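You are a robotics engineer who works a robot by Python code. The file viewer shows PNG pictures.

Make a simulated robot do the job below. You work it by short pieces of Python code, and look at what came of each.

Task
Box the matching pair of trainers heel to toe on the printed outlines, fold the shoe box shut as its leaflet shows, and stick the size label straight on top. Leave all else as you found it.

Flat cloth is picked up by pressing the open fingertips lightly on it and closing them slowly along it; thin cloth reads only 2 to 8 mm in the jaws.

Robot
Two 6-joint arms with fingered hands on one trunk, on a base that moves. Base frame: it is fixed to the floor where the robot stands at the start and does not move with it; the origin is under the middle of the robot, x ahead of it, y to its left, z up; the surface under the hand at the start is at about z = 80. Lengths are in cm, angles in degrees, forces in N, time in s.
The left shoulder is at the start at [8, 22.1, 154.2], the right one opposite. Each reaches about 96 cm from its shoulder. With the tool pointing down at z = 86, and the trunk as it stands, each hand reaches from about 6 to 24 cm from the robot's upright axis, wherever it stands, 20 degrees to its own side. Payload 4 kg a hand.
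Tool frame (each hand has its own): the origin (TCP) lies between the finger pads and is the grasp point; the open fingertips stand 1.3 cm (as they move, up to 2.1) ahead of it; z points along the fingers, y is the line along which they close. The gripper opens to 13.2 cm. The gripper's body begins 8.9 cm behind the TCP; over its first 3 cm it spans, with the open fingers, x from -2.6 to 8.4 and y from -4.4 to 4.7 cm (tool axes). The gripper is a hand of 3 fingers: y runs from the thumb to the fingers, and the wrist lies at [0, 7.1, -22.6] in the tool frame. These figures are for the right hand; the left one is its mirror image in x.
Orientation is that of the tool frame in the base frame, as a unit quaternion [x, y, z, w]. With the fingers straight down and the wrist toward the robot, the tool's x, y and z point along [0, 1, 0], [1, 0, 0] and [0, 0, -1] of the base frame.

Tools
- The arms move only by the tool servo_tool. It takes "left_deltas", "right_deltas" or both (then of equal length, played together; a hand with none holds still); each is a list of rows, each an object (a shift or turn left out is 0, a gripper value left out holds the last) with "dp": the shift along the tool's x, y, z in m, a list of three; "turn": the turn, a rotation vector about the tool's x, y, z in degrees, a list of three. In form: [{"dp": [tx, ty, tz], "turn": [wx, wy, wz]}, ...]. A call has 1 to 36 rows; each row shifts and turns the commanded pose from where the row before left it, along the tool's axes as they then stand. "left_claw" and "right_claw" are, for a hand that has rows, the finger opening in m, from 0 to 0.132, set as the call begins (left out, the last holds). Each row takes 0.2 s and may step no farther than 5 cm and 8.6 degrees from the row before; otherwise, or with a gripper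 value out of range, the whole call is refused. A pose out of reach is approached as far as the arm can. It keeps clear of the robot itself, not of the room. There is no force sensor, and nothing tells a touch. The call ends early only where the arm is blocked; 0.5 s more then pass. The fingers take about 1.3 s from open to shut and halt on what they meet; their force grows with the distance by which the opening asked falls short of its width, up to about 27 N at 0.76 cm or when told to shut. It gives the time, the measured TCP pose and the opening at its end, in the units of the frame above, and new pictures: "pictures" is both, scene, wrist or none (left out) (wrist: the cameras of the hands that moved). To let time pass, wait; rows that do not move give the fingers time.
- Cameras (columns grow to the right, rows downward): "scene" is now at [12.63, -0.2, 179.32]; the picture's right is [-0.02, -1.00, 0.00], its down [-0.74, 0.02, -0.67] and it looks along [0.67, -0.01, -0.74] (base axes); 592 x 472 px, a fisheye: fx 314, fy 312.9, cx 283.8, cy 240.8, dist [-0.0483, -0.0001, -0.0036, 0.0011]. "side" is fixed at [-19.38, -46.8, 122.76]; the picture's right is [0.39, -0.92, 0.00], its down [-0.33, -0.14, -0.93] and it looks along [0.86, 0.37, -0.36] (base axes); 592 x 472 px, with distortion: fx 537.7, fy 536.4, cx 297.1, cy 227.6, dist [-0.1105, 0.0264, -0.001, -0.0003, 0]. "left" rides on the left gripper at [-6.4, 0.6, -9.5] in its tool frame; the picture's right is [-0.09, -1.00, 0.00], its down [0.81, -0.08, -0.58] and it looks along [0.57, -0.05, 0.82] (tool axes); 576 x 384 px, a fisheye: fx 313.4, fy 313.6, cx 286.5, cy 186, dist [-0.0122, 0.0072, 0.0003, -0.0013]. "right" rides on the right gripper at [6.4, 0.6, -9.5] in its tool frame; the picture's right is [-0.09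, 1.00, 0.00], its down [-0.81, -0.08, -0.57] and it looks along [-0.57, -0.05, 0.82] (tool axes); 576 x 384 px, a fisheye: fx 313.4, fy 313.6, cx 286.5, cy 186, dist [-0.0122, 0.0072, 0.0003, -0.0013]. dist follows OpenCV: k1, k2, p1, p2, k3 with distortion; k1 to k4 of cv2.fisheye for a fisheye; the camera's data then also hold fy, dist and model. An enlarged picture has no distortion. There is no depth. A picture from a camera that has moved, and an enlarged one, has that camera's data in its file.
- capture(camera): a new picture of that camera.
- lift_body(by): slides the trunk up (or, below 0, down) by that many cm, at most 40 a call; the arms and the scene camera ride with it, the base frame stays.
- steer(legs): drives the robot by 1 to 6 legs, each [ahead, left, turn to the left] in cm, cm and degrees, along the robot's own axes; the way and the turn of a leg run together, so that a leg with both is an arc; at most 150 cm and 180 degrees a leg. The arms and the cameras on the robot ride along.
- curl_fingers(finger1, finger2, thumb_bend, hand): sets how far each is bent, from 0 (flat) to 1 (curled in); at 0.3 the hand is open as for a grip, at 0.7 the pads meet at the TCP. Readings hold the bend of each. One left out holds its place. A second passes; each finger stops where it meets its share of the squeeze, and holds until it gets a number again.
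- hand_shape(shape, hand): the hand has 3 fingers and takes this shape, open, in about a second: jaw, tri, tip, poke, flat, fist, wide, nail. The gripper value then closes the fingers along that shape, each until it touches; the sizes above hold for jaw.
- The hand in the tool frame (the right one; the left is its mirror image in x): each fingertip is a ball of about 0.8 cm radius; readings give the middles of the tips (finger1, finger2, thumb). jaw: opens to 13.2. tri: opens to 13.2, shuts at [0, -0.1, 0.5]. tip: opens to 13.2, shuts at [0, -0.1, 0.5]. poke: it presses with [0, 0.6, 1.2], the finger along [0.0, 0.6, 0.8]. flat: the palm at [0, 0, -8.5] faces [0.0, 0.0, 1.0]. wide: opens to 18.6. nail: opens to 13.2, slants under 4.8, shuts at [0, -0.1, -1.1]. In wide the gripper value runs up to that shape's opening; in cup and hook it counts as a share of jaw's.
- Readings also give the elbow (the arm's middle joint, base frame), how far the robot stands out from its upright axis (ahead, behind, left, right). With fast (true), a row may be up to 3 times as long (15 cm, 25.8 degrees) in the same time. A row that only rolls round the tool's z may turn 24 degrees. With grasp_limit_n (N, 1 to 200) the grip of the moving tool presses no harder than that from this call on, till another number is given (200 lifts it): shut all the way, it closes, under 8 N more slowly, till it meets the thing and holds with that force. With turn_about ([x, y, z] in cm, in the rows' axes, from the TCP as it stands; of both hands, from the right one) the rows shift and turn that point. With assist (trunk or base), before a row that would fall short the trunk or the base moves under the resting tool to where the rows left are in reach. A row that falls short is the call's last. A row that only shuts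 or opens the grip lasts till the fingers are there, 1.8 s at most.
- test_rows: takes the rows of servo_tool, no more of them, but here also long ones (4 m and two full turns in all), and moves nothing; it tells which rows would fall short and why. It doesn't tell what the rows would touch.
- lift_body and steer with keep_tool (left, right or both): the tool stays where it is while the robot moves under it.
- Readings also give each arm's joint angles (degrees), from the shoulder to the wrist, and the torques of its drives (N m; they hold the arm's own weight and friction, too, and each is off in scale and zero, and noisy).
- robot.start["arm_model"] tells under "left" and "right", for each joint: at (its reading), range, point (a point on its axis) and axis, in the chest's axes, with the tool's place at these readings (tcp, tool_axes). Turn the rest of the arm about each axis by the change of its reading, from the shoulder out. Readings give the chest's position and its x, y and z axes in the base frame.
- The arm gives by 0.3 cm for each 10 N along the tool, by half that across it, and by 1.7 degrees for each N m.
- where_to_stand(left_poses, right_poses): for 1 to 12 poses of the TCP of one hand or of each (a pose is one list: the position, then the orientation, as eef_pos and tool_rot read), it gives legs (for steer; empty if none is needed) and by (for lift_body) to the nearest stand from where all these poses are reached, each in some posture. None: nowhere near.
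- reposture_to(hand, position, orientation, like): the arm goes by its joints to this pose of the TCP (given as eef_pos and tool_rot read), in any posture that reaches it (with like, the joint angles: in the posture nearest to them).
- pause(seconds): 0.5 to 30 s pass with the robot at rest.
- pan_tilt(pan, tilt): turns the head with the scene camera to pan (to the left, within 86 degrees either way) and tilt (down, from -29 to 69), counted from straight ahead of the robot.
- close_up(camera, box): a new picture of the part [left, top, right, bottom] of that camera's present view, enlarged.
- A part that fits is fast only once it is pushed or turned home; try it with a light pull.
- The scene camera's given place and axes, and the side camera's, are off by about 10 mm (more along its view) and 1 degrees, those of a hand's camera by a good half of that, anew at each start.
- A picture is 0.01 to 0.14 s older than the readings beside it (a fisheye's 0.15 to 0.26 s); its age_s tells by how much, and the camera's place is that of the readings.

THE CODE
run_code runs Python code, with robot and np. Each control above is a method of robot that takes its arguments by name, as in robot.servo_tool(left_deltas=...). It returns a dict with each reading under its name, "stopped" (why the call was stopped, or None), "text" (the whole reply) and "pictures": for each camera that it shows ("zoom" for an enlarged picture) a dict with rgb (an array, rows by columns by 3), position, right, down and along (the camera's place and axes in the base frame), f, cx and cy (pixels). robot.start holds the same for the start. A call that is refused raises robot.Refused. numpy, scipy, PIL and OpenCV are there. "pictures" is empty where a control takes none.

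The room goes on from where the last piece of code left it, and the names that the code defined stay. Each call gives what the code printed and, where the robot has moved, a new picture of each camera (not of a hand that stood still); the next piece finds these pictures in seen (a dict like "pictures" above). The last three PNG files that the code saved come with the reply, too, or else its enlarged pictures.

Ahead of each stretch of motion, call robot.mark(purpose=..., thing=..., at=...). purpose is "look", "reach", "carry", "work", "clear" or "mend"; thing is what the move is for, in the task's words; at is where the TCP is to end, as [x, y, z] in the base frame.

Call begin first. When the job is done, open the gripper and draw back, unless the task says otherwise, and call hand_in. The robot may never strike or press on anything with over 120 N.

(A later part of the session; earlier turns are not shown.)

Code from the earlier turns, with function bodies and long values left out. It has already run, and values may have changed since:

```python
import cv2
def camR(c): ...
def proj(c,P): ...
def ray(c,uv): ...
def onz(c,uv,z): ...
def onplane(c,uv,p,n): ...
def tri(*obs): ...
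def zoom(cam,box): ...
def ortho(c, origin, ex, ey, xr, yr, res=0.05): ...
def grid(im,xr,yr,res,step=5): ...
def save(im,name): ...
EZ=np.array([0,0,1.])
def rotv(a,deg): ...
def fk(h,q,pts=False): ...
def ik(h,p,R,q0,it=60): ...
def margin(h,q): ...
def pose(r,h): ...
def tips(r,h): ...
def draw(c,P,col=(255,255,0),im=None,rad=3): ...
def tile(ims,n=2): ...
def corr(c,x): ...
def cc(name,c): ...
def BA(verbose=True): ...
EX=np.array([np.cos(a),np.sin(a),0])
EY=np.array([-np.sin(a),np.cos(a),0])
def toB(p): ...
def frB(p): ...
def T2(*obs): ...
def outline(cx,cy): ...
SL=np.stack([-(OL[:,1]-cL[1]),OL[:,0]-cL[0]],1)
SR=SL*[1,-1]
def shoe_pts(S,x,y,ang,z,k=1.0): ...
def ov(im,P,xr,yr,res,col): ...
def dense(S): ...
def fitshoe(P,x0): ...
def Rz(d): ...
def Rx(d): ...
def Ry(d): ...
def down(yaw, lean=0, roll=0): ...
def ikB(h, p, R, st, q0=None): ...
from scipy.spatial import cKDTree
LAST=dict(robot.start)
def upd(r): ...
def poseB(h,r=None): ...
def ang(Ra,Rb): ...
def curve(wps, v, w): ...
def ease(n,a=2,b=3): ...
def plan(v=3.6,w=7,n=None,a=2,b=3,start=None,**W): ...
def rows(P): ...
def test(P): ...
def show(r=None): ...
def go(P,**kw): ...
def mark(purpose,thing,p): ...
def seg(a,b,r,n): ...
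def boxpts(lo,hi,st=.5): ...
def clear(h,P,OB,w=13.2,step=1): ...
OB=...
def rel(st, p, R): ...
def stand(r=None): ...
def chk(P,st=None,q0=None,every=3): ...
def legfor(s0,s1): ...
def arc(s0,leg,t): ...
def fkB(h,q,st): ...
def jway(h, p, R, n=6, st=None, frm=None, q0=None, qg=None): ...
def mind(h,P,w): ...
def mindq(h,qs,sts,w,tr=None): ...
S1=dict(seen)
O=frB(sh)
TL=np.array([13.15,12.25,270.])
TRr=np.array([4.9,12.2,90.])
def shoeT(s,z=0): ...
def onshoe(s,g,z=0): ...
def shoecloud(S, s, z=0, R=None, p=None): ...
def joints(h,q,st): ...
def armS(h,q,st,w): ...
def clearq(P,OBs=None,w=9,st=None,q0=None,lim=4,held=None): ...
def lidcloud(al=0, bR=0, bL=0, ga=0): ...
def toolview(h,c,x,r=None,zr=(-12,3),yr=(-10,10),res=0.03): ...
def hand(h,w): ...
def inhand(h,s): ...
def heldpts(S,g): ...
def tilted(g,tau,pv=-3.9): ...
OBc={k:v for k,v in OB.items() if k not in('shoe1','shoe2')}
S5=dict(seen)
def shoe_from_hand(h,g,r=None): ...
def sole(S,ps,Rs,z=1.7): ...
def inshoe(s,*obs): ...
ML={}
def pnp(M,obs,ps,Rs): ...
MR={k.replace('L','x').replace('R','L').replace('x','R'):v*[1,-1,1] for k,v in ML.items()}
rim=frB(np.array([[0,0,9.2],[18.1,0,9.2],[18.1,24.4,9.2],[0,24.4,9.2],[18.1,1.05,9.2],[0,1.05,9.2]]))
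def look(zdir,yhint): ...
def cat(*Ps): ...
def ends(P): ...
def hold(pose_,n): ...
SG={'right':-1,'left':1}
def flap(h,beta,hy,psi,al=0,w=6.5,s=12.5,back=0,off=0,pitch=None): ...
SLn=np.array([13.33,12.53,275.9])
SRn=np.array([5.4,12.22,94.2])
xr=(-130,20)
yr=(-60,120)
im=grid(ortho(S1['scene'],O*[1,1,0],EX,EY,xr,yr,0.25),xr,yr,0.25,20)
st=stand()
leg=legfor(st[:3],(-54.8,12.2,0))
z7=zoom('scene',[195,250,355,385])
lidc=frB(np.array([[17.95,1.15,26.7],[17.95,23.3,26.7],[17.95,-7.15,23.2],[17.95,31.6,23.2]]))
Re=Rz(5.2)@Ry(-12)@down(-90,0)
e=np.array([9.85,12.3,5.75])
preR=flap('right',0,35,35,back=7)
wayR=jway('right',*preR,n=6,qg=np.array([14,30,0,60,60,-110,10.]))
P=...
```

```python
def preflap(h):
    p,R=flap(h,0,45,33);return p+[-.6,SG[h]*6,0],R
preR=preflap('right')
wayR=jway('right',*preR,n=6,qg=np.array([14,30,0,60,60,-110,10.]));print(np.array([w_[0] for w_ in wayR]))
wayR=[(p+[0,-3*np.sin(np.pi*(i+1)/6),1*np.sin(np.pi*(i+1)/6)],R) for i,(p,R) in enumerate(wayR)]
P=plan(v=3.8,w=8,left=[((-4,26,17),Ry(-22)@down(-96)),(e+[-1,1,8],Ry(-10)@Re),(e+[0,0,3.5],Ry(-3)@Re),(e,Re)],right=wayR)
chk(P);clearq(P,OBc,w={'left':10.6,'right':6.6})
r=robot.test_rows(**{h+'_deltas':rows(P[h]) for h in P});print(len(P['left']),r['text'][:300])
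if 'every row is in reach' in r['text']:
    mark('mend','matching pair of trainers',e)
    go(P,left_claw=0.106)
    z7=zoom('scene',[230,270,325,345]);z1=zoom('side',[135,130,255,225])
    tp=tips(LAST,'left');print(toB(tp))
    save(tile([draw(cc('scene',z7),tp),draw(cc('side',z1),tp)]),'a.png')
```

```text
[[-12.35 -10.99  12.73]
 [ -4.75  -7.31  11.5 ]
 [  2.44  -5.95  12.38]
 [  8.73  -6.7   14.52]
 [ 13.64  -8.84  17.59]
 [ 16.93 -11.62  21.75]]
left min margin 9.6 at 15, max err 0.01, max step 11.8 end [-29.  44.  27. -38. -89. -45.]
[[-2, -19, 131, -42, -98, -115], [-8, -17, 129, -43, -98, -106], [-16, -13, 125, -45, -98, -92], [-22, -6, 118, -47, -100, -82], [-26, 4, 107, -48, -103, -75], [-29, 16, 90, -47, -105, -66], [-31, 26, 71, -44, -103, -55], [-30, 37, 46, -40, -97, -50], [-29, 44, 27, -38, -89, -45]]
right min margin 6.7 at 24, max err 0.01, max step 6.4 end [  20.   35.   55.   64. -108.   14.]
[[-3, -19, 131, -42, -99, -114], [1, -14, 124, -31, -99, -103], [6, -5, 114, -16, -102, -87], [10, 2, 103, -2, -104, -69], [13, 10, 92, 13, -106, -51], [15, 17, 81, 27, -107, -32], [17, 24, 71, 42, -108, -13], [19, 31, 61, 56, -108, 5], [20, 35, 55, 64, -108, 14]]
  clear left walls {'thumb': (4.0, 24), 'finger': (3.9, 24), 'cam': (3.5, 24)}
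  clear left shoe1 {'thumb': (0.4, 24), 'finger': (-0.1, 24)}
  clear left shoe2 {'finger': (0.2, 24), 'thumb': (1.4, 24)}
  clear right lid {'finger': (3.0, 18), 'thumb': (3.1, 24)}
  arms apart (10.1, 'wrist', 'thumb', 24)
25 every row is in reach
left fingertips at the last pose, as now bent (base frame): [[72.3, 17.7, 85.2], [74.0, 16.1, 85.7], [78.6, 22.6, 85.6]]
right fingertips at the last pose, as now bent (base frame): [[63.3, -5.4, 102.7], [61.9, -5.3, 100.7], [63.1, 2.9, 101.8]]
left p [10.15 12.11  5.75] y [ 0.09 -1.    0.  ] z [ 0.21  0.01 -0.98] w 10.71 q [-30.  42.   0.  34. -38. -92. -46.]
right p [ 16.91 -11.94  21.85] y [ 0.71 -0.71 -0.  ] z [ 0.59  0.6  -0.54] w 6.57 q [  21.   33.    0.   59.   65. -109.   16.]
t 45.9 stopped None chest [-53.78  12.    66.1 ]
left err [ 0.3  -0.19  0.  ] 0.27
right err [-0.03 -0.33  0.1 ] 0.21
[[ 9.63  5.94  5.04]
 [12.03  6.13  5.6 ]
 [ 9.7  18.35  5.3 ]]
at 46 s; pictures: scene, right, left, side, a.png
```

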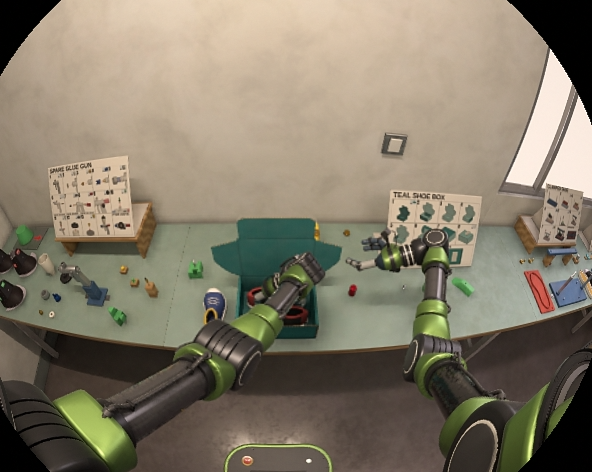

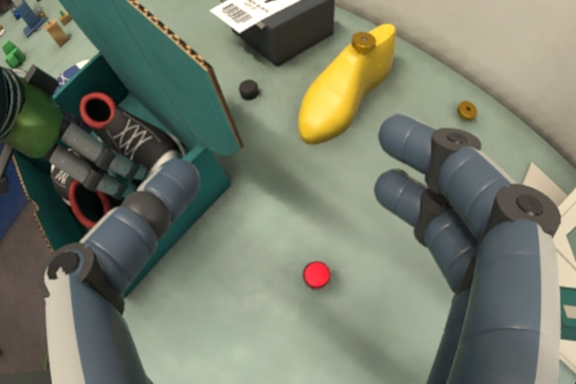

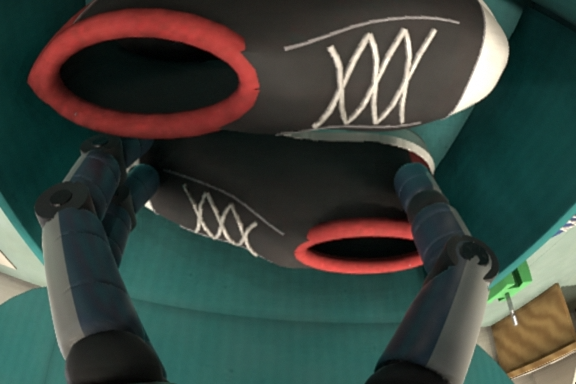

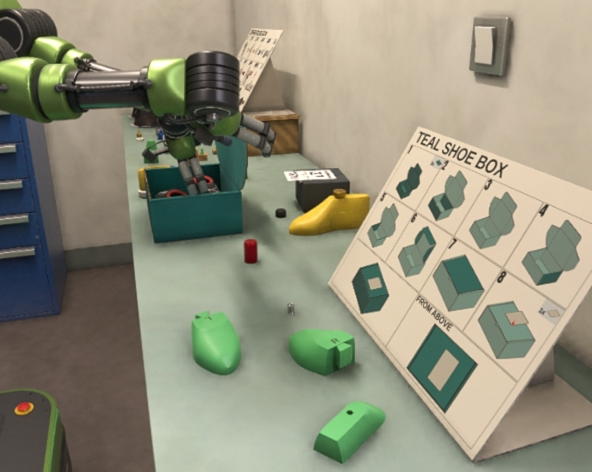

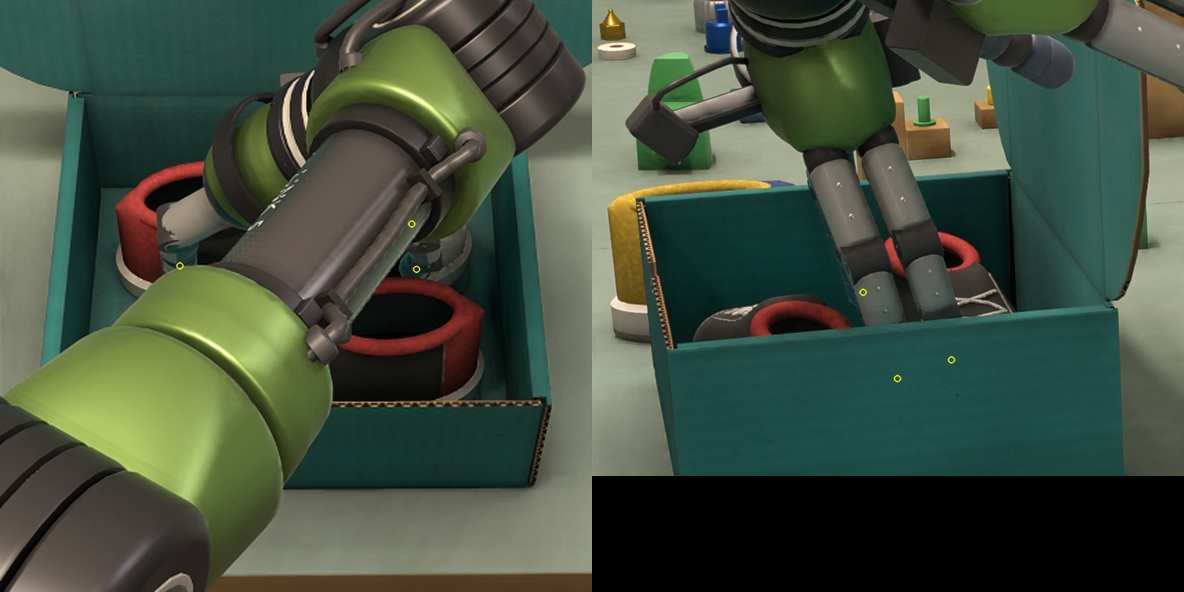

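```python
def shoe_feat(s,M,k): return shoeT(s,.3)[0]+Rz(s[2])@M[k]
cl=cc('left',seen['left'])
for k,uv in dict(heel=(27,82),slit=(258,90),stL=(285,48),laL=(331,47),st2L=(459,21)).items():
    if k in MR: print('R',k,toB(onz(cl,uv,O[2]+.3+MR[k][2])),shoe_feat(SRn,MR,k))
for k,uv in dict(stR=(283,233),laR=(257,222)).items(): print('L',k,toB(onz(cl,uv,O[2]+.3+ML[k][2])),shoe_feat(SLn,ML,k))
cs=cc('scene',z7)
print('scene R heel',toB(onz(cs,(484,315),O[2]+6.93)),'L heel',toB(onz(cs,(117,207),O[2]+6.93)),shoe_feat(SLn,ML,'heel'))
zr1=zoom('right',[60,0,280,200]);zr2=zoom('scene',[300,215,440,290])
tp=tips(LAST,'right')
lc=frB(lidcloud()[::7])
save(tile([draw(cc('right',zr1),np.vstack([rim,lidc]),(255,0,0)),draw(cc('scene',zr2),np.vstack([tp,lidc]))]),'a.png')
```

```text
R heel [5.87 2.71 6.93] [5.81 2.61 6.93]
R slit [ 5.62 10.97  6.7 ] [ 5.55 10.45  6.7 ]
R stL [ 4.06 11.48  7.03] [ 4.23 11.28  7.03]
R laL [ 3.97 12.72  6.48] [ 4.16 12.45  6.48]
L stR [11.88 12.83  7.03] [12.01 13.25  7.03]
L laR [12.09 11.7   6.48] [12.14 12.09  6.48]
scene R heel [5.87 2.74 6.93] L heel [12.23 21.67  6.93] [12.05 22.06  6.93]
at 46 s; pictures: a.png
```

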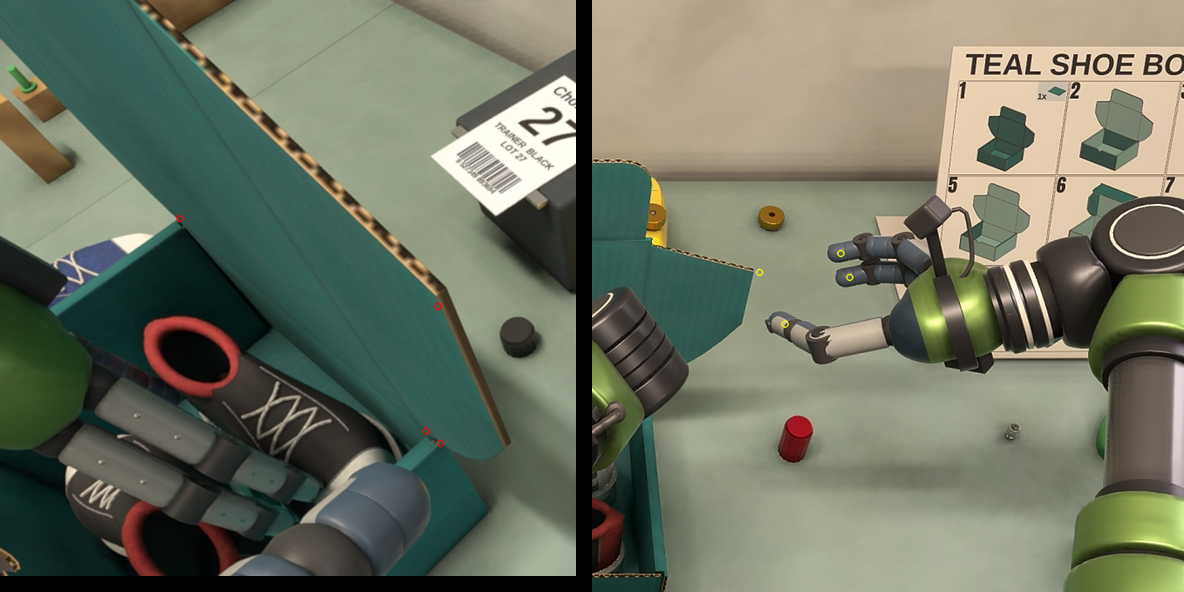

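```python
Re2=Rz(-4.8)@Ry(-12)@down(-90,0);e2=np.array([9.68,12.25,5.75])
P=plan(n=6,a=1,b=2,left=[(e2,Re2)]);chk(P,every=0)
mark('mend','matching pair of trainers',e2)
go(P);print(toB(tips(LAST,'left')))
z7=zoom('scene',[230,270,325,345]);zl=zoom('left',[0,0,520,300])
cl=cc('left',zl)
Q=frB(np.array([shoe_feat(TRr,MR,k) for k in MR]+[shoe_feat(TL,ML,k) for k in ML]))
save(tile([draw(cc('scene',z7),Q),draw(cl,Q)]),'a.png')
```

```text
left min margin 25.4 at 1, max err 0.01, max step 3.2 end [-30.  37.  41. -40. -88. -56.]
left p [ 9.45 12.24  5.54] y [-0.08 -1.   -0.  ] z [ 0.2  -0.01 -0.98] w 10.74 q [-30.  35.   0.  44. -41. -90. -57.]
right p [ 17.02 -11.8   21.71] y [ 0.71 -0.71 -0.  ] z [ 0.59  0.6  -0.54] w 6.57 q [  21.   33.    0.   59.   65. -109.   16.]
t 48.3 stopped None chest [-53.78  11.96  66.03]
left err [-0.23 -0.01 -0.21] 0.45
[[ 7.91  6.1   4.83]
 [10.3   6.02  5.33]
 [10.04 18.46  5.14]]
at 48 s; pictures: scene, left, side, a.png
```

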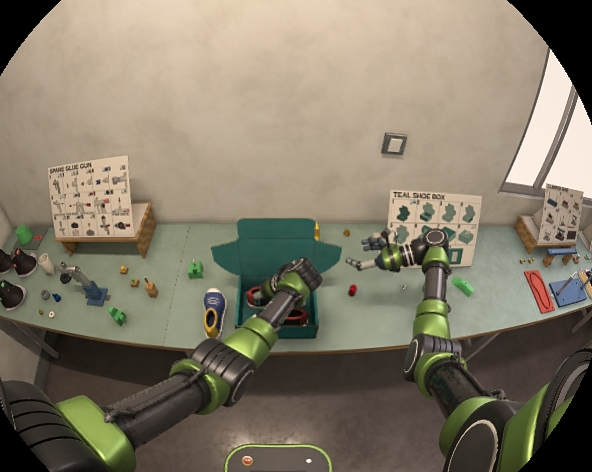

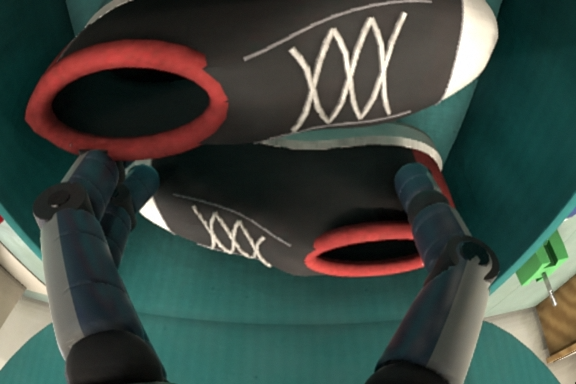

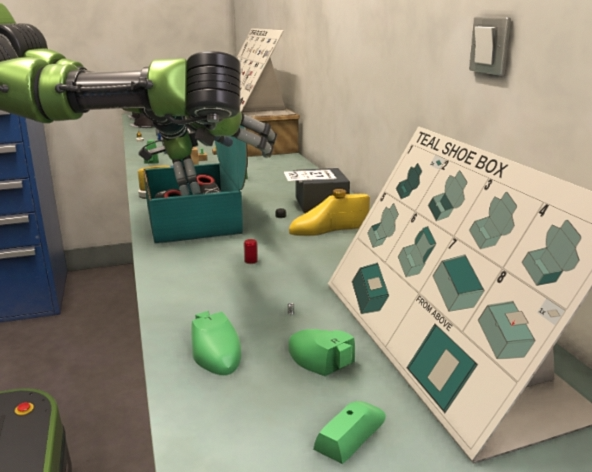

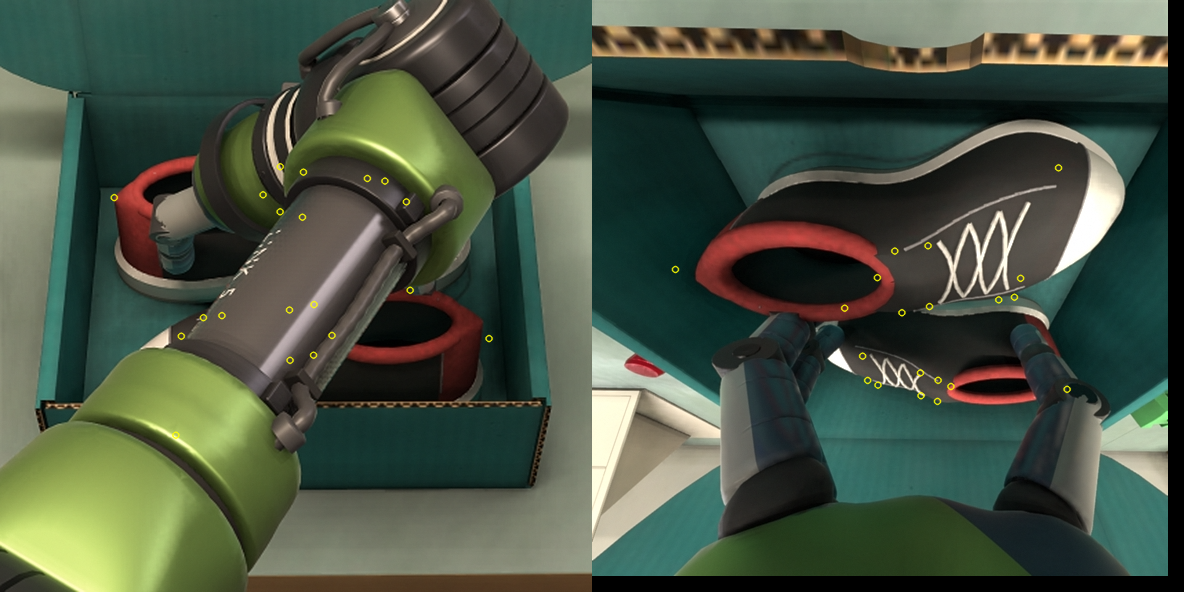

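```python
cs=cc('scene',z7);cl=cc('left',seen['left'])
print('scene R heel',toB(onz(cs,(482,327),O[2]+6.93)),shoe_feat(TRr,MR,'heel'),'L heel',toB(onz(cs,(115,201),O[2]+6.93)),shoe_feat(TL,ML,'heel'))
for k,uv in dict(heel=(26,117),slit=(227,100),stL=(244,58),laL=(291,48)).items(): print('R',k,toB(onz(cl,uv,O[2]+.3+MR[k][2])),shoe_feat(TRr,MR,k))
for k,uv in dict(stR=(290,245),laR=(265,236)).items(): print('L',k,toB(onz(cl,uv,O[2]+.3+ML[k][2])),shoe_feat(TL,ML,k))
Re2=Rz(-8)@Ry(-12)@down(-90,0);e2=np.array([9.45,12.25,5.5])
P=plan(n=3,a=0,b=1,left=[(e2,Re2)])
go(P);print(toB(tips(LAST,'left')))
z7=zoom('scene',[230,270,325,345]);zl=zoom('left',[0,0,520,300])
cl=cc('left',zl)
save(tile([draw(cc('scene',z7),Q),draw(cl,Q)]),'a.png')
```

```text
scene R heel [5.22 2.88 6.93] [4.6  2.59 6.93] L heel [12.62 21.78  6.93] [12.85 21.86  6.93]
R heel [4.94 3.19 6.93] [4.6  2.59 6.93]
R slit [ 5.04 11.08  6.7 ] [ 4.92 10.43  6.7 ]
R stL [ 3.58 11.71  7.03] [ 3.66 11.35  7.03]
R laL [ 3.51 12.9   6.48] [ 3.68 12.52  6.48]
L stR [11.93 13.06  7.03] [11.91 13.1   7.03]
L laR [12.08 11.93  6.48] [11.93 11.93  6.48]
left p [ 9.51 12.32  5.52] y [-0.14 -0.99  0.  ] z [ 0.21 -0.03 -0.98] w 10.47 q [-30.  34.   0.  47. -41. -88. -60.]
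right p [ 17.   -11.81  21.71] y [ 0.71 -0.71 -0.  ] z [ 0.59  0.6  -0.54] w 6.57 q [  21.   33.    0.   59.   65. -109.   16.]
t 49.6 stopped None chest [-53.81  11.96  66.03]
left err [0.06 0.07 0.02] 0.12
[[ 7.62  6.44  4.89]
 [10.    6.06  5.35]
 [10.51 18.61  5.15]]
at 50 s; pictures: scene, left, side, a.png
```

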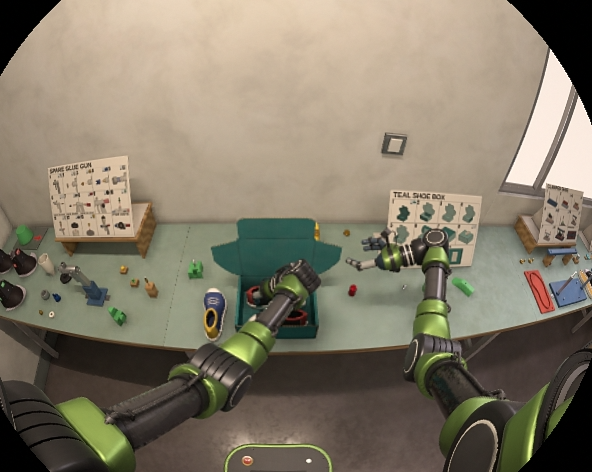

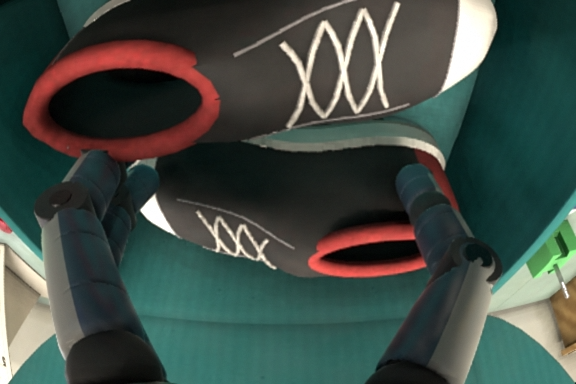

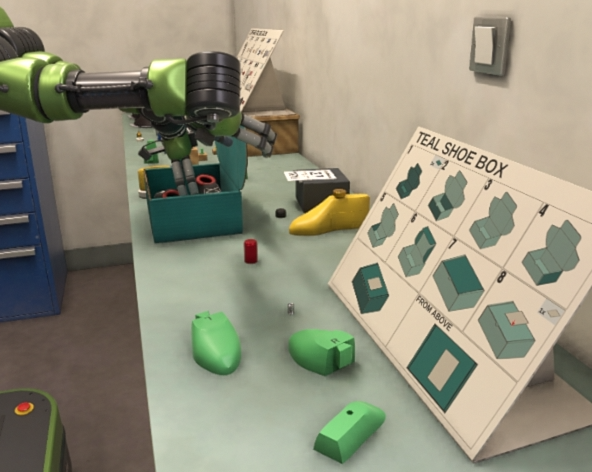

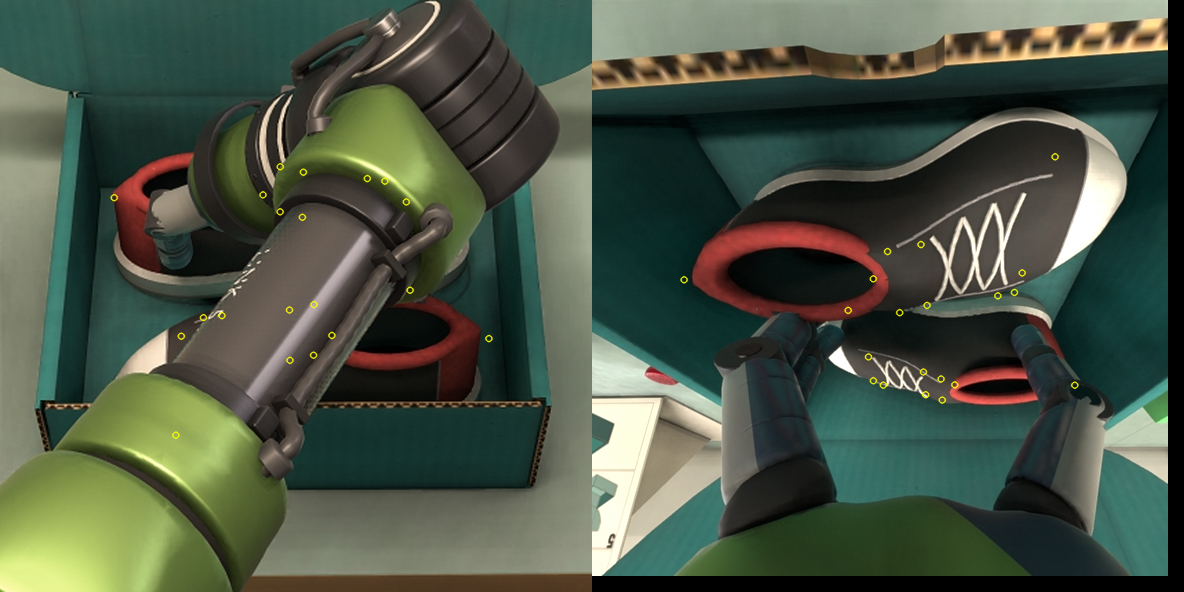

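```python
OBc['shoe1']=shoecloud(SL,[13.5,12.55,272],.3);OBc['shoe2']=shoecloud(SR,[5.0,12.6,91],.3)
a2,A2=poseB('left');preL=preflap('left')
m=(np.array([8.3,14,14.5]),Ry(-12)@Rz(5)@A2)
qm,_=ikB('left',*m,stand(),np.array(LAST['left_joint angles']))
wl=jway('left',*preL,n=5,frm=m,q0=qm,qg=np.array([14,30,0,60,60,-110,10.]));print(np.array([w_[0] for w_ in wl]))
wl=[(p+[-2*np.sin(np.pi*(i+1)/5),0,2.5*np.sin(np.pi*(i+1)/5)],R) for i,(p,R) in enumerate(wl)]
P=plan(v=3.8,w=8,left=[(a2+[.1,0,1.2],Rz(4)@A2),(a2+[-.1,0,4.5],Ry(-3)@Rz(5)@A2),m]+wl)
chk(P);clearq(P,OBc,w=8);test(P)
```

```text
[[10.37 16.49 12.01]
 [12.46 19.6  11.79]
 [14.51 23.76 13.49]
 [16.16 29.2  16.86]
 [16.93 36.07 21.75]]
left min margin 4.7 at 20, max err 0.00, max step 14.5 end [  20.   34.   56.   64. -109.   14.]
[[-30, 35, 44, -41, -87, -59], [-30, 31, 59, -42, -96, -59], [-29, 23, 77, -43, -99, -59], [-22, 23, 77, -26, -103, -48], [-16, 24, 77, -12, -107, -38], [-9, 25, 77, 1, -109, -28], [-3, 26, 75, 15, -110, -17], [4, 27, 71, 29, -110, -7], [10, 30, 66, 43, -110, 2], [17, 33, 60, 57, -109, 11], [20, 34, 56, 64, -109, 14]]
  clear left lid {'finger': (-0.8, 23), 'thumb': (3.4, 30)}
  clear left walls {'thumb': (1.4, 15), 'cam': (3.2, 0)}
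  clear left shoe1 {'finger': (0.6, 0), 'thumb': (0.4, 0)}
  clear left shoe2 {'finger': (-0.5, 0), 'thumb': (1.7, 0)}
30 rows; every row is in reach
left fingertips at the last pose, as now bent (base frame): [[104.3, 28.7, 102.9], [104.5, 30.0, 100.9], [92.1, 30.3, 101.9]]
at 50 s; pictures: scene, side
```

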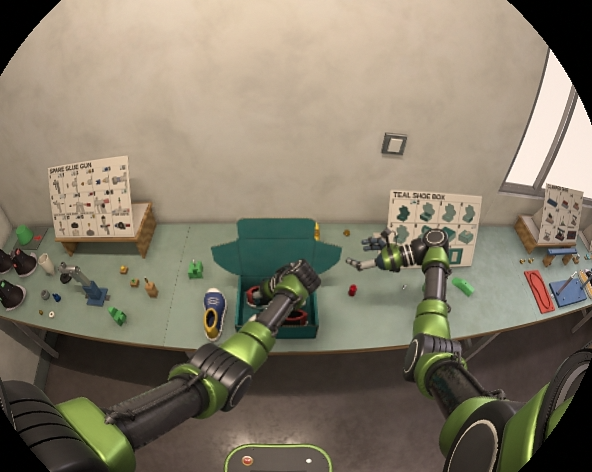

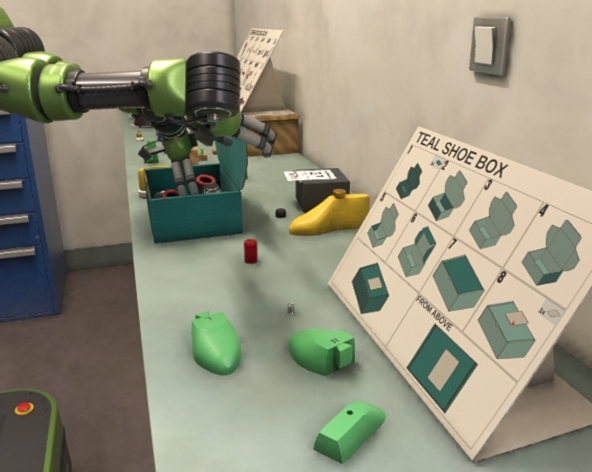

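```python
wl0=jway('left',*preL,n=5,frm=m,q0=qm,qg=np.array([14,30,0,60,60,-110,10.]))
offs=[(-2,5,3),(-3.5,9.5,4),(-3.5,11,4),(-2,8,2.5),(0,0,0)]
wl=[(p+o,R) for (p,R),o in zip(wl0,offs)]
P=plan(v=3.8,w=8,left=[(a2+[.1,0,1.2],Rz(4)@A2),(a2+[-.1,0,4.5],Ry(-3)@Rz(5)@A2),m]+wl)
qe=chk(P);clearq(P,OBc,w=10.6)
r=robot.test_rows(**{h+'_deltas':rows(P[h]) for h in P});print(len(P['left']),r['text'][:300])
nm,C,rad=hand('left',10.6);tr=cKDTree(OB['lid']);dm=min((tr.query(p+C@R.T)[0]-rad).min() for p,R in P['left']);print(dm)
if 'every row is in reach' in r['text'] and dm>1.5:
    mark('reach','shoe box side flaps',preL[0])
    go(P)
    z7=zoom('scene',[230,270,325,345]);zl=zoom('left',[250,0,576,300])
    xr=(-3,22);yr=(-2,27)
    i1=grid(ortho(cc('scene',z7),O+[0,0,2.05],EX,EY,xr,yr,0.04),xr,yr,0.04)
    save(ov(i1,np.vstack([shoe_pts(SL,*TL,0),shoe_pts(SR,*TRr,0)]),xr,yr,.04,(255,255,0)),'a.png');save(tile([z7['rgb'],draw(cc('left',zl),np.vstack([rim,lidc]),(255,0,0))]),'b.png')
```

```text
left min margin -2.2 at 20, max err 0.01, max step 14.3 end [  20.   34.   56.   64. -109.   14.]
[[-30, 35, 44, -41, -87, -59], [-31, 31, 59, -42, -96, -59], [-28, 21, 80, -43, -100, -61], [-17, 20, 85, -26, -105, -54], [-7, 20, 86, -13, -110, -47], [2, 21, 85, 0, -113, -39], [9, 24, 80, 13, -116, -29], [15, 28, 72, 27, -117, -17], [18, 32, 64, 41, -115, -4], [20, 34, 58, 56, -112, 8], [20, 34, 56, 64, -109, 14]]
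  clear left lid {'finger': (1.7, 19)}
  clear left walls {'finger': (4.0, 2), 'thumb': (3.0, 8), 'cam': (3.2, 0)}
  clear left blue {'thumb': (3.8, 13)}
  clear left shoe1 {'finger': (0.7, 0), 'thumb': (-0.1, 0)}
  clear left shoe2 {'finger': (-0.5, 0), 'thumb': (2.2, 0)}
31 left hand would fall short: row 17, 18, 19, 21, 23 (row 17: joint 5 at its end (1 is at the shoulder); short by 0.8 cm and 3.0 degrees; another posture of the arm reaches the last pose; with assist the robot looks for a place from which the rows are in reach)
left fingertips at the last pose, as now
1.6797440345446686
at 50 s; pictures: scene, side
```

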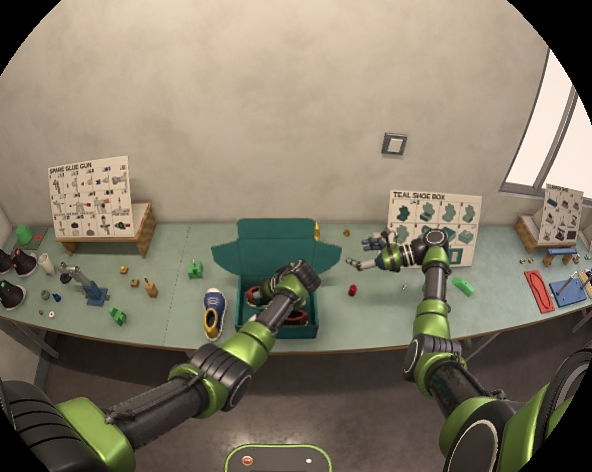

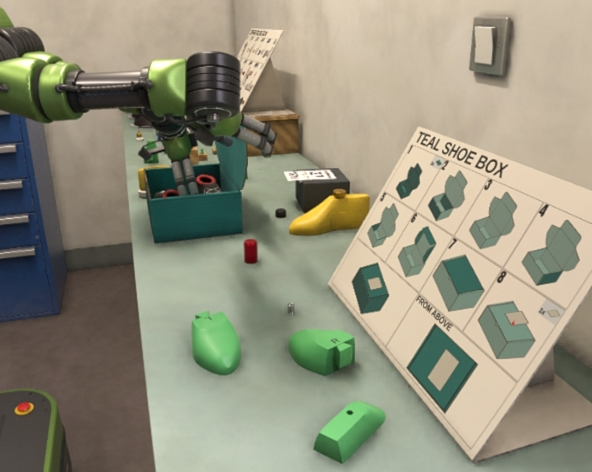

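```python
offs=[(-2.5,5,3.5),(-4.5,9.5,4.5),(-4,11.5,4),(-2,8.5,2),(0,0,0)];tl=[3,8,8,4,0]
wl=[(p+o,Ry(-t)@R) for (p,R),o,t in zip(wl0,offs,tl)]
P=plan(v=3.8,w=8,left=[(a2+[.1,0,1.2],Rz(4)@A2),(a2+[-.1,0,4.5],Ry(-3)@Rz(5)@A2),m]+wl)
qe=chk(P);clearq(P,OBc,w=10.6)
r=robot.test_rows(**{h+'_deltas':rows(P[h]) for h in P});print(len(P['left']),r['text'][:300])
nm,C,rad=hand('left',10.6);tr=cKDTree(OB['lid']);dm=min((tr.query(p+C@R.T)[0]-rad).min() for p,R in P['left']);print(dm)
if 'every row is in reach' in r['text'] and dm>1.5:
    mark('reach','shoe box side flaps',preL[0])
    go(P)
    z7=zoom('scene',[230,270,325,345]);zl=zoom('left',[250,0,576,300])
    xr=(-3,22);yr=(-2,27)
    i1=grid(ortho(cc('scene',z7),O+[0,0,2.05],EX,EY,xr,yr,0.04),xr,yr,0.04)
    save(ov(i1,np.vstack([shoe_pts(SL,*TL,0),shoe_pts(SR,*TRr,0)]),xr,yr,.04,(255,255,0)),'a.png');save(tile([z7['rgb'],draw(cc('left',zl),np.vstack([rim,lidc]),(255,0,0))]),'b.png')
```

```text
left min margin 2.2 at 22, max err 0.01, max step 14.1 end [  20.   34.   56.   64. -109.   14.]
[[-30, 35, 44, -41, -87, -59], [-31, 31, 60, -42, -97, -59], [-28, 21, 81, -43, -100, -61], [-17, 18, 89, -26, -104, -53], [-7, 15, 93, -12, -106, -46], [3, 15, 93, 1, -108, -38], [11, 19, 86, 16, -111, -30], [16, 25, 76, 29, -113, -19], [19, 30, 65, 42, -113, -7], [20, 34, 58, 56, -111, 7], [20, 34, 56, 64, -109, 14]]
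  clear left lid {'finger': (2.8, 19)}
  clear left walls {'finger': (4.0, 2), 'thumb': (3.4, 8), 'cam': (3.2, 0)}
  clear left blue {'thumb': (3.9, 14)}
  clear left shoe1 {'finger': (0.7, 0), 'thumb': (-0.1, 0)}
  clear left shoe2 {'finger': (-0.5, 0), 'thumb': (2.2, 0)}
31 every row is in reach
left fingertips at the last pose, as now bent (base frame): [[104.3, 28.7, 102.9], [104.5, 30.0, 100.9], [92.1, 30.3, 101.9]]
2.84486813318812
left p [17.03 36.11 21.8 ] y [ 0.71  0.7  -0.  ] z [ 0.59 -0.6  -0.54] w 10.43 q [  20.   34.    0.   58.   65. -110.   15.]
right p [ 17.01 -11.72  21.68] y [ 0.71 -0.71 -0.  ] z [ 0.59  0.59 -0.54] w 6.57 q [  21.   33.    0.   59.   65. -109.   16.]
t 56.7 stopped None chest [-53.75  12.16  66.05]
left err [0.1  0.05 0.05] 0.59
at 57 s; pictures: scene, left, side, a.png, b.png
```

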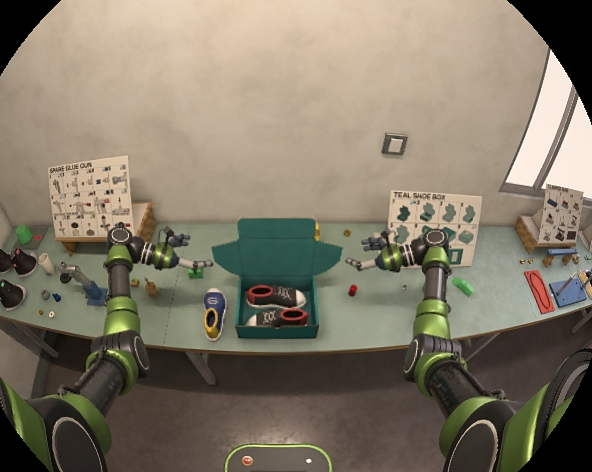

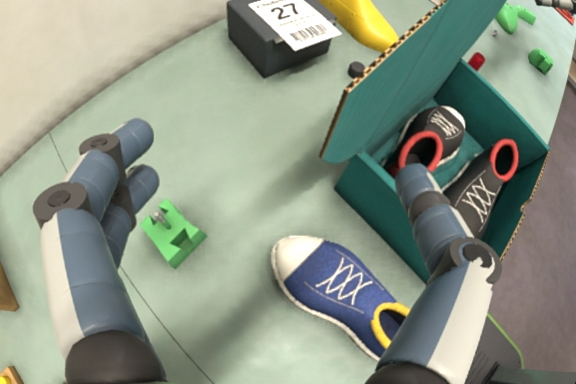

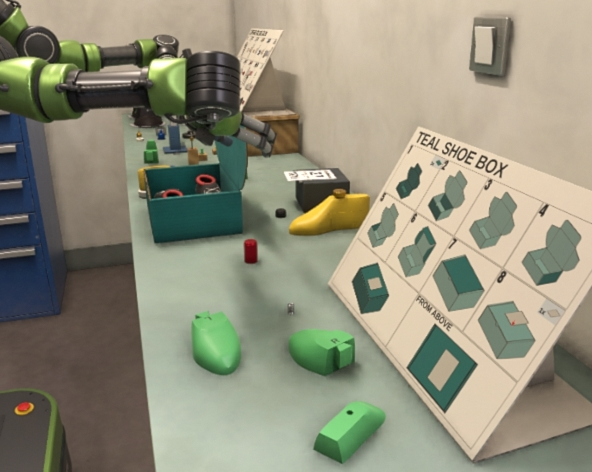

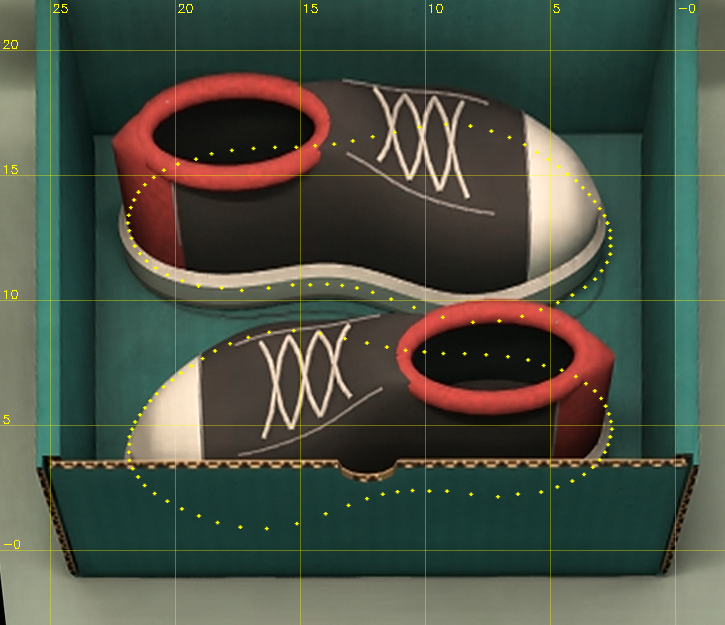

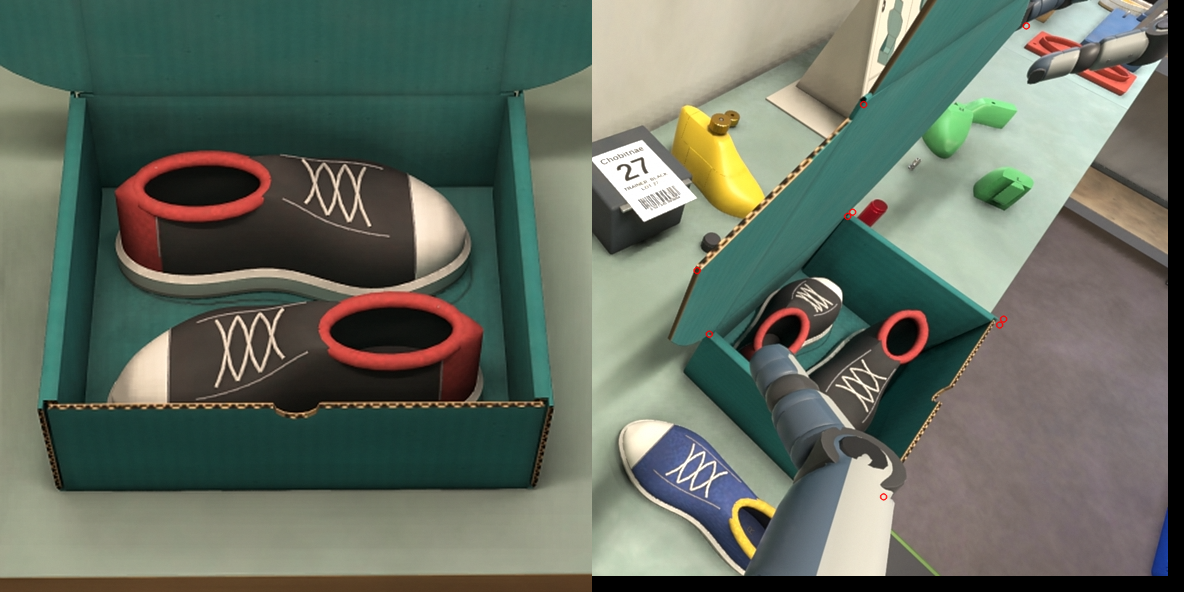

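```python
zA2=zoom('scene',[205,225,280,290]);zB2=zoom('scene',[275,225,350,290])
zr_=(6,29)
i1=grid(ortho(cc('scene',zA2),frB([17.85,0,0]),EZ,EY,zr_,(19,33),0.03),zr_,(19,33),0.03,2)
i2=grid(ortho(cc('scene',zB2),frB([17.85,0,0]),EZ,EY,zr_,(-9,5),0.03),zr_,(-9,5),0.03,2)
im=np.hstack([i1,i2]);save(np.clip(im.astype(float)*1.6,0,255).astype(np.uint8),'a.png')
tp=np.vstack([tips(LAST,'left'),tips(LAST,'right')])
zA3=zoom('scene',[150,215,230,290]);zB3=zoom('scene',[325,215,405,290])
save(tile([draw(cc('scene',zA3),tp),draw(cc('scene',zB3),tp)]),'b.png')
```

```text
at 57 s; pictures: a.png, b.png
```

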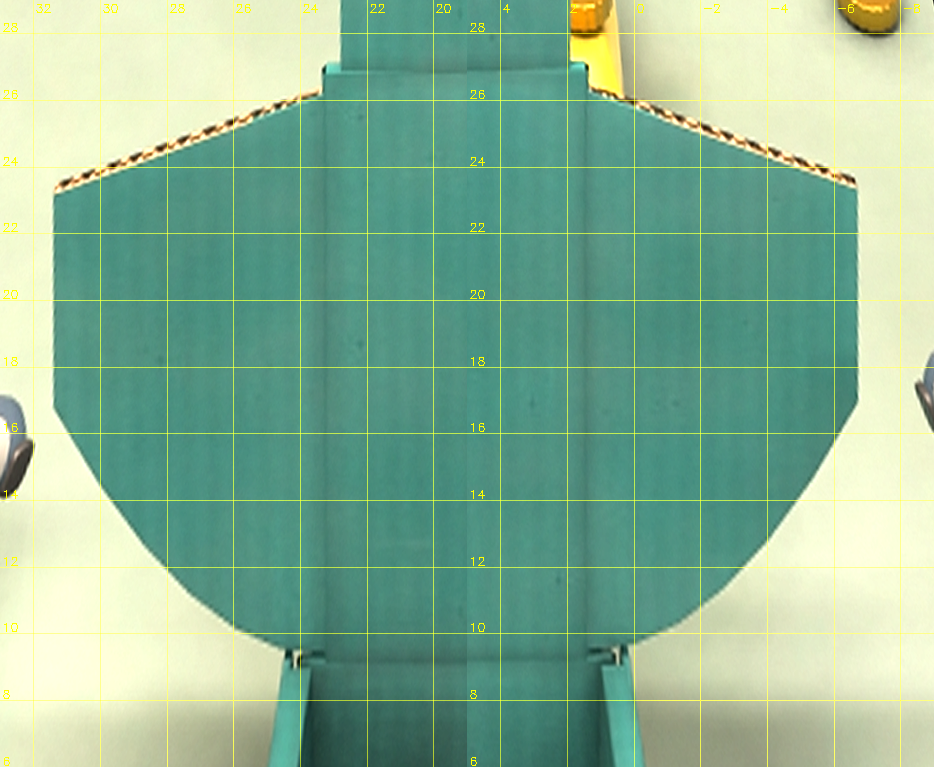

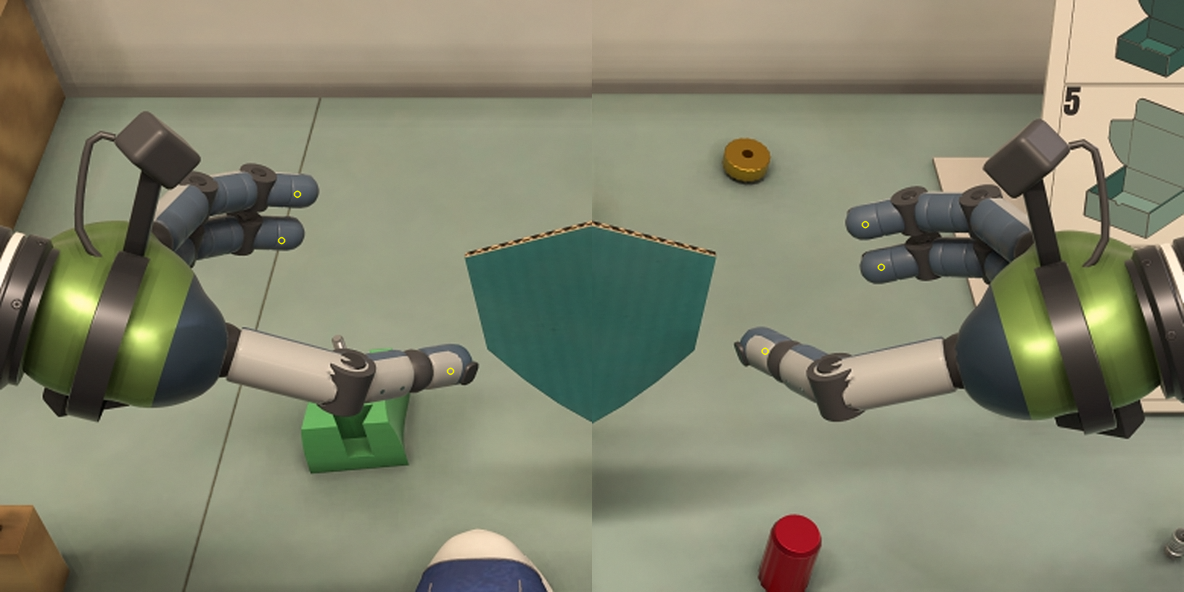

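```python
HG=np.array([17.95,0,9.15]);YC={'right':1.38,'left':23.27}
def lidcloud(al=0,bR=0,bL=0,ga=0,parts=False):
    u=Ry(-al)@[0,0,1.];f=Ry(-al)@[-1.,0,0];D={}
    D['lid']=np.array([HG+u*s+[0,y,0] for s in np.arange(0,17.8,.4) for y in np.linspace(1.38,23.27,50)])
    for h,b in(('right',bR),('left',bL)):
        d=np.array([0,SG[h],0])*np.cos(np.radians(b))+f*np.sin(np.radians(b))
        D[h]=np.array([HG+u*s+[0,YC[h],0]+d*w for w in np.linspace(0,8.1,20) for s in np.linspace(np.interp(w,[0,1.2,2.7,4.2,5.5,6.8,8.1],[.25,.4,1.05,2.2,3.7,5.5,7.75]),17.0-.355*w,35)])
    d=u*np.cos(np.radians(ga))+f*np.sin(np.radians(ga))
    D['tuck']=np.array([HG+u*17.7+d*t+[0,y,0] for t in np.linspace(0,7.8,20) for y in np.linspace(1.9,22.8,50)])
    return D if parts else np.vstack(list(D.values()))
OBc['lid']=lidcloud()
W={h:[(flap(h,0,40,34)[0]+[-.3,SG[h]*2.5,0],flap(h,0,40,34)[1]),flap(h,0,35,35)] for h in('left','right')}
P=plan(v=1.6,w=4,a=2,b=2,**W);chk(P);clearq(P,{'lid':OBc['lid']},w=4.5)
r=robot.test_rows(**{h+'_deltas':rows(P[h]) for h in P});print(len(P['left']),r['text'][:300])
# the fold, for a look ahead
def foldway(h,b0,b1,n,al=lambda b:0): return [flap(h,b,np.interp(b,[0,40,95],[35,52,92]),35,al(b)) for b in np.linspace(b0,b1,n+1)[1:]]
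F=plan(v=1.5,w=4,start=ends(P),**{h:foldway(h,0,95,10) for h in P});qe=chk(F,q0=chk(P,every=0));print(len(F['left']))
if 'every row is in reach' in r['text']:
    mark('reach','shoe box side flaps',W['right'][-1][0])
    go(P,left_claw=0.04,right_claw=0.04)
```

```text
left min margin 3.9 at 6, max err 0.01, max step 2.5 end [  14.   40.   47.   61. -111.   10.]
[[20, 35, 55, 64, -109, 14], [17, 36, 54, 63, -110, 14], [14, 40, 47, 61, -111, 10]]
right min margin 3.8 at 6, max err 0.01, max step 2.5 end [  14.   39.   48.   61. -111.   11.]
[[21, 34, 57, 64, -109, 15], [17, 35, 55, 63, -110, 14], [14, 39, 48, 61, -111, 11]]
  clear left lid {'thumb': (1.7, 6), 'finger': (1.4, 6)}
  clear right lid {'thumb': (1.7, 6), 'finger': (1.4, 6)}
  arms apart (29.6, 'thumb', 'thumb', 6)
7 every row is in reach
left fingertips at the last pose, as now bent (base frame): [[100.0, 23.1, 102.9], [100.3, 24.5, 101.0], [88.2, 26.8, 102.0]]
right fingertips at the last pose, as now bent (base frame): [[69.2, -1.6, 102.9], [67.8, -1.8, 101.0], [67.5, 6.5, 102.0]]
left min margin 3.9 at 6, max err 0.01, max step 2.5 end [  14.   40.   47.   61. -111.   10.]
right min margin 3.8 at 6, max err 0.01, max step 2.5 end [  14.   39.   48.   61. -111.   11.]
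left min margin 3.9 at 0, max err 0.00, max step 8.2 end [ -8.   2. 104.  40. -55.  71.]
[[14, 40, 47, 61, -111, 10], [14, 29, 65, 64, -108, 21], [12, 18, 83, 65, -98, 33], [8, 10, 94, 62, -85, 43], [2, 5, 101, 55, -71, 53], [-6, 2, 104, 44, -58, 66]]
right min margin 3.8 at 0, max err 0.00, max step 8.0 end [ -8.   2. 104.  40. -55.  71.]
[[14, 39, 48, 61, -111, 11], [14, 29, 66, 64, -108, 22], [12, 18, 84, 65, -98, 34], [8, 10, 94, 61, -85, 43], [2, 4, 101, 54, -71, 54], [-6, 2, 104, 44, -58, 67]]
18
left p [17.81 29.89 22.  ] y [0.82 0.57 0.  ] z [ 0.47 -0.67 -0.58] w 3.85 q [  14.   39.    0.   51.   61. -112.   12.]
right p [17.74 -5.35 22.08] y [ 0.82 -0.58  0.01] z [ 0.47  0.67 -0.57] w 3.96 q [  14.   38.    0.   52.   62. -112.   13.]
t 58.6 stopped None chest [-53.73  12.17  66.05]
left err [ 0.07 -0.18  0.09] 0.3
right err [-0.    0.08  0.17] 0.34
at 59 s; pictures: scene, right, left, side
```

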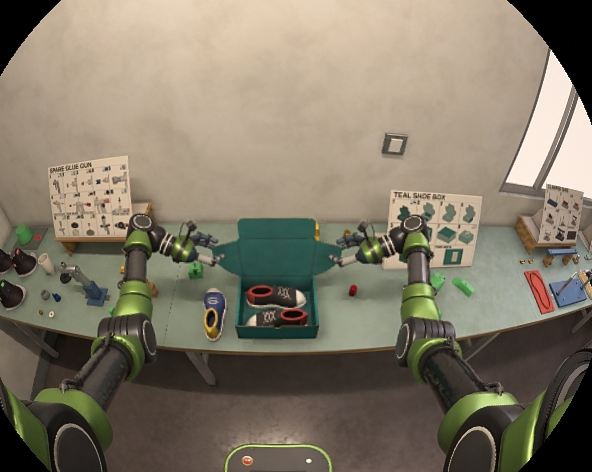

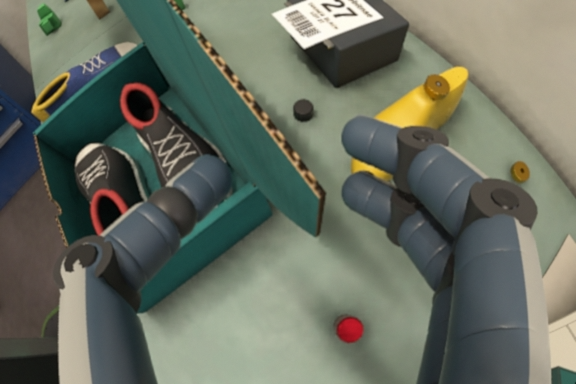

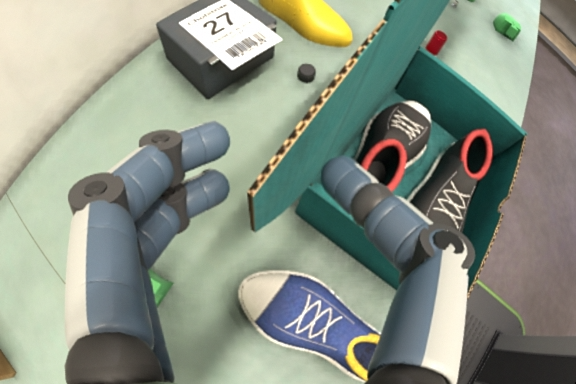

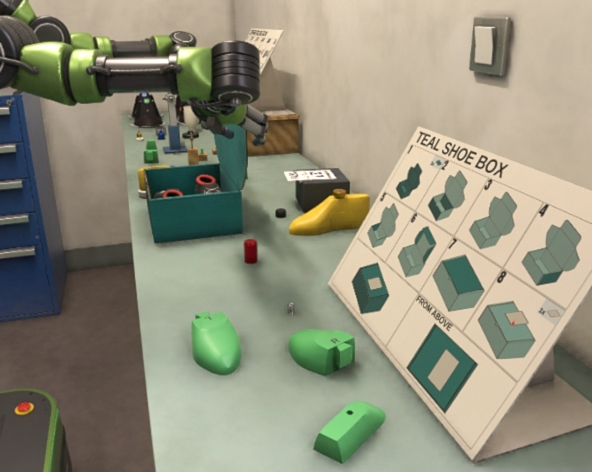

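```python
Pa={h:hold(poseB(h),3) for h in('left','right')}
F=plan(v=1.2,w=4,a=2,b=2,**{h:foldway(h,0,50,5) for h in('left','right')})
P=cat(Pa,F);chk(P,every=0)
mark('work','shoe box side flaps',F['right'][-1][0])
r=go(P,left_claw=0.0,right_claw=0.0,grasp_limit_n=9)
print(r['left_fingertips'],r['right_fingertips'])
def boxview(al=0,bR=0,bL=0,ga=0,name='a.png'):
    zs=zoom('scene',[190,205,365,345]);zd=zoom('side',[120,60,290,245])
    D=lidcloud(al,bR,bL,ga,True)
    K=frB(np.array([D['lid'][-50],D['lid'][-1],D['right'][-1],D['right'][-35],D['left'][-1],D['left'][-35],D['tuck'][-1],D['tuck'][-50]]))
    save(tile([draw(cc('scene',zs),K,im=draw(cc('scene',zs),rim,(255,0,0))),draw(cc('side',zd),K,im=draw(cc('side',zd),rim,(255,0,0)))]),name)
    return zs,zd
zs,zd=boxview(0,50,50)
```

```text
left min margin 4.0 at 0, max err 0.01, max step 7.3 end [ 11.  15.  88.  64. -93.  37.]
right min margin 3.8 at 0, max err 0.01, max step 7.1 end [ 11.  14.  88.  64. -93.  37.]
left p [12.46 27.84 21.87] y [ 0.51  0.86 -0.  ] z [ 0.7  -0.42 -0.58] w 0.36 q [ 11.  15.   0.  89.  64. -94.  38.]
right p [12.54 -3.05 21.93] y [ 0.51 -0.86 -0.  ] z [ 0.7   0.42 -0.58] w 0.38 q [ 11.  14.   0.  89.  64. -94.  38.]
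t 62.9 stopped None chest [-53.88  12.22  66.01]
left err [-0.2   0.2  -0.04] 0.45
right err [-0.11 -0.07  0.02] 0.54
[[-1.14, 0.56, 0.4], [1.22, 0.78, 0.48], [0.02, -0.98, 0.33]] [[1.22, 0.43, 0.36], [-1.22, 0.89, 0.51], [-0.08, -0.95, 0.32]]
at 63 s; pictures: scene, right, left, side, a.png
```

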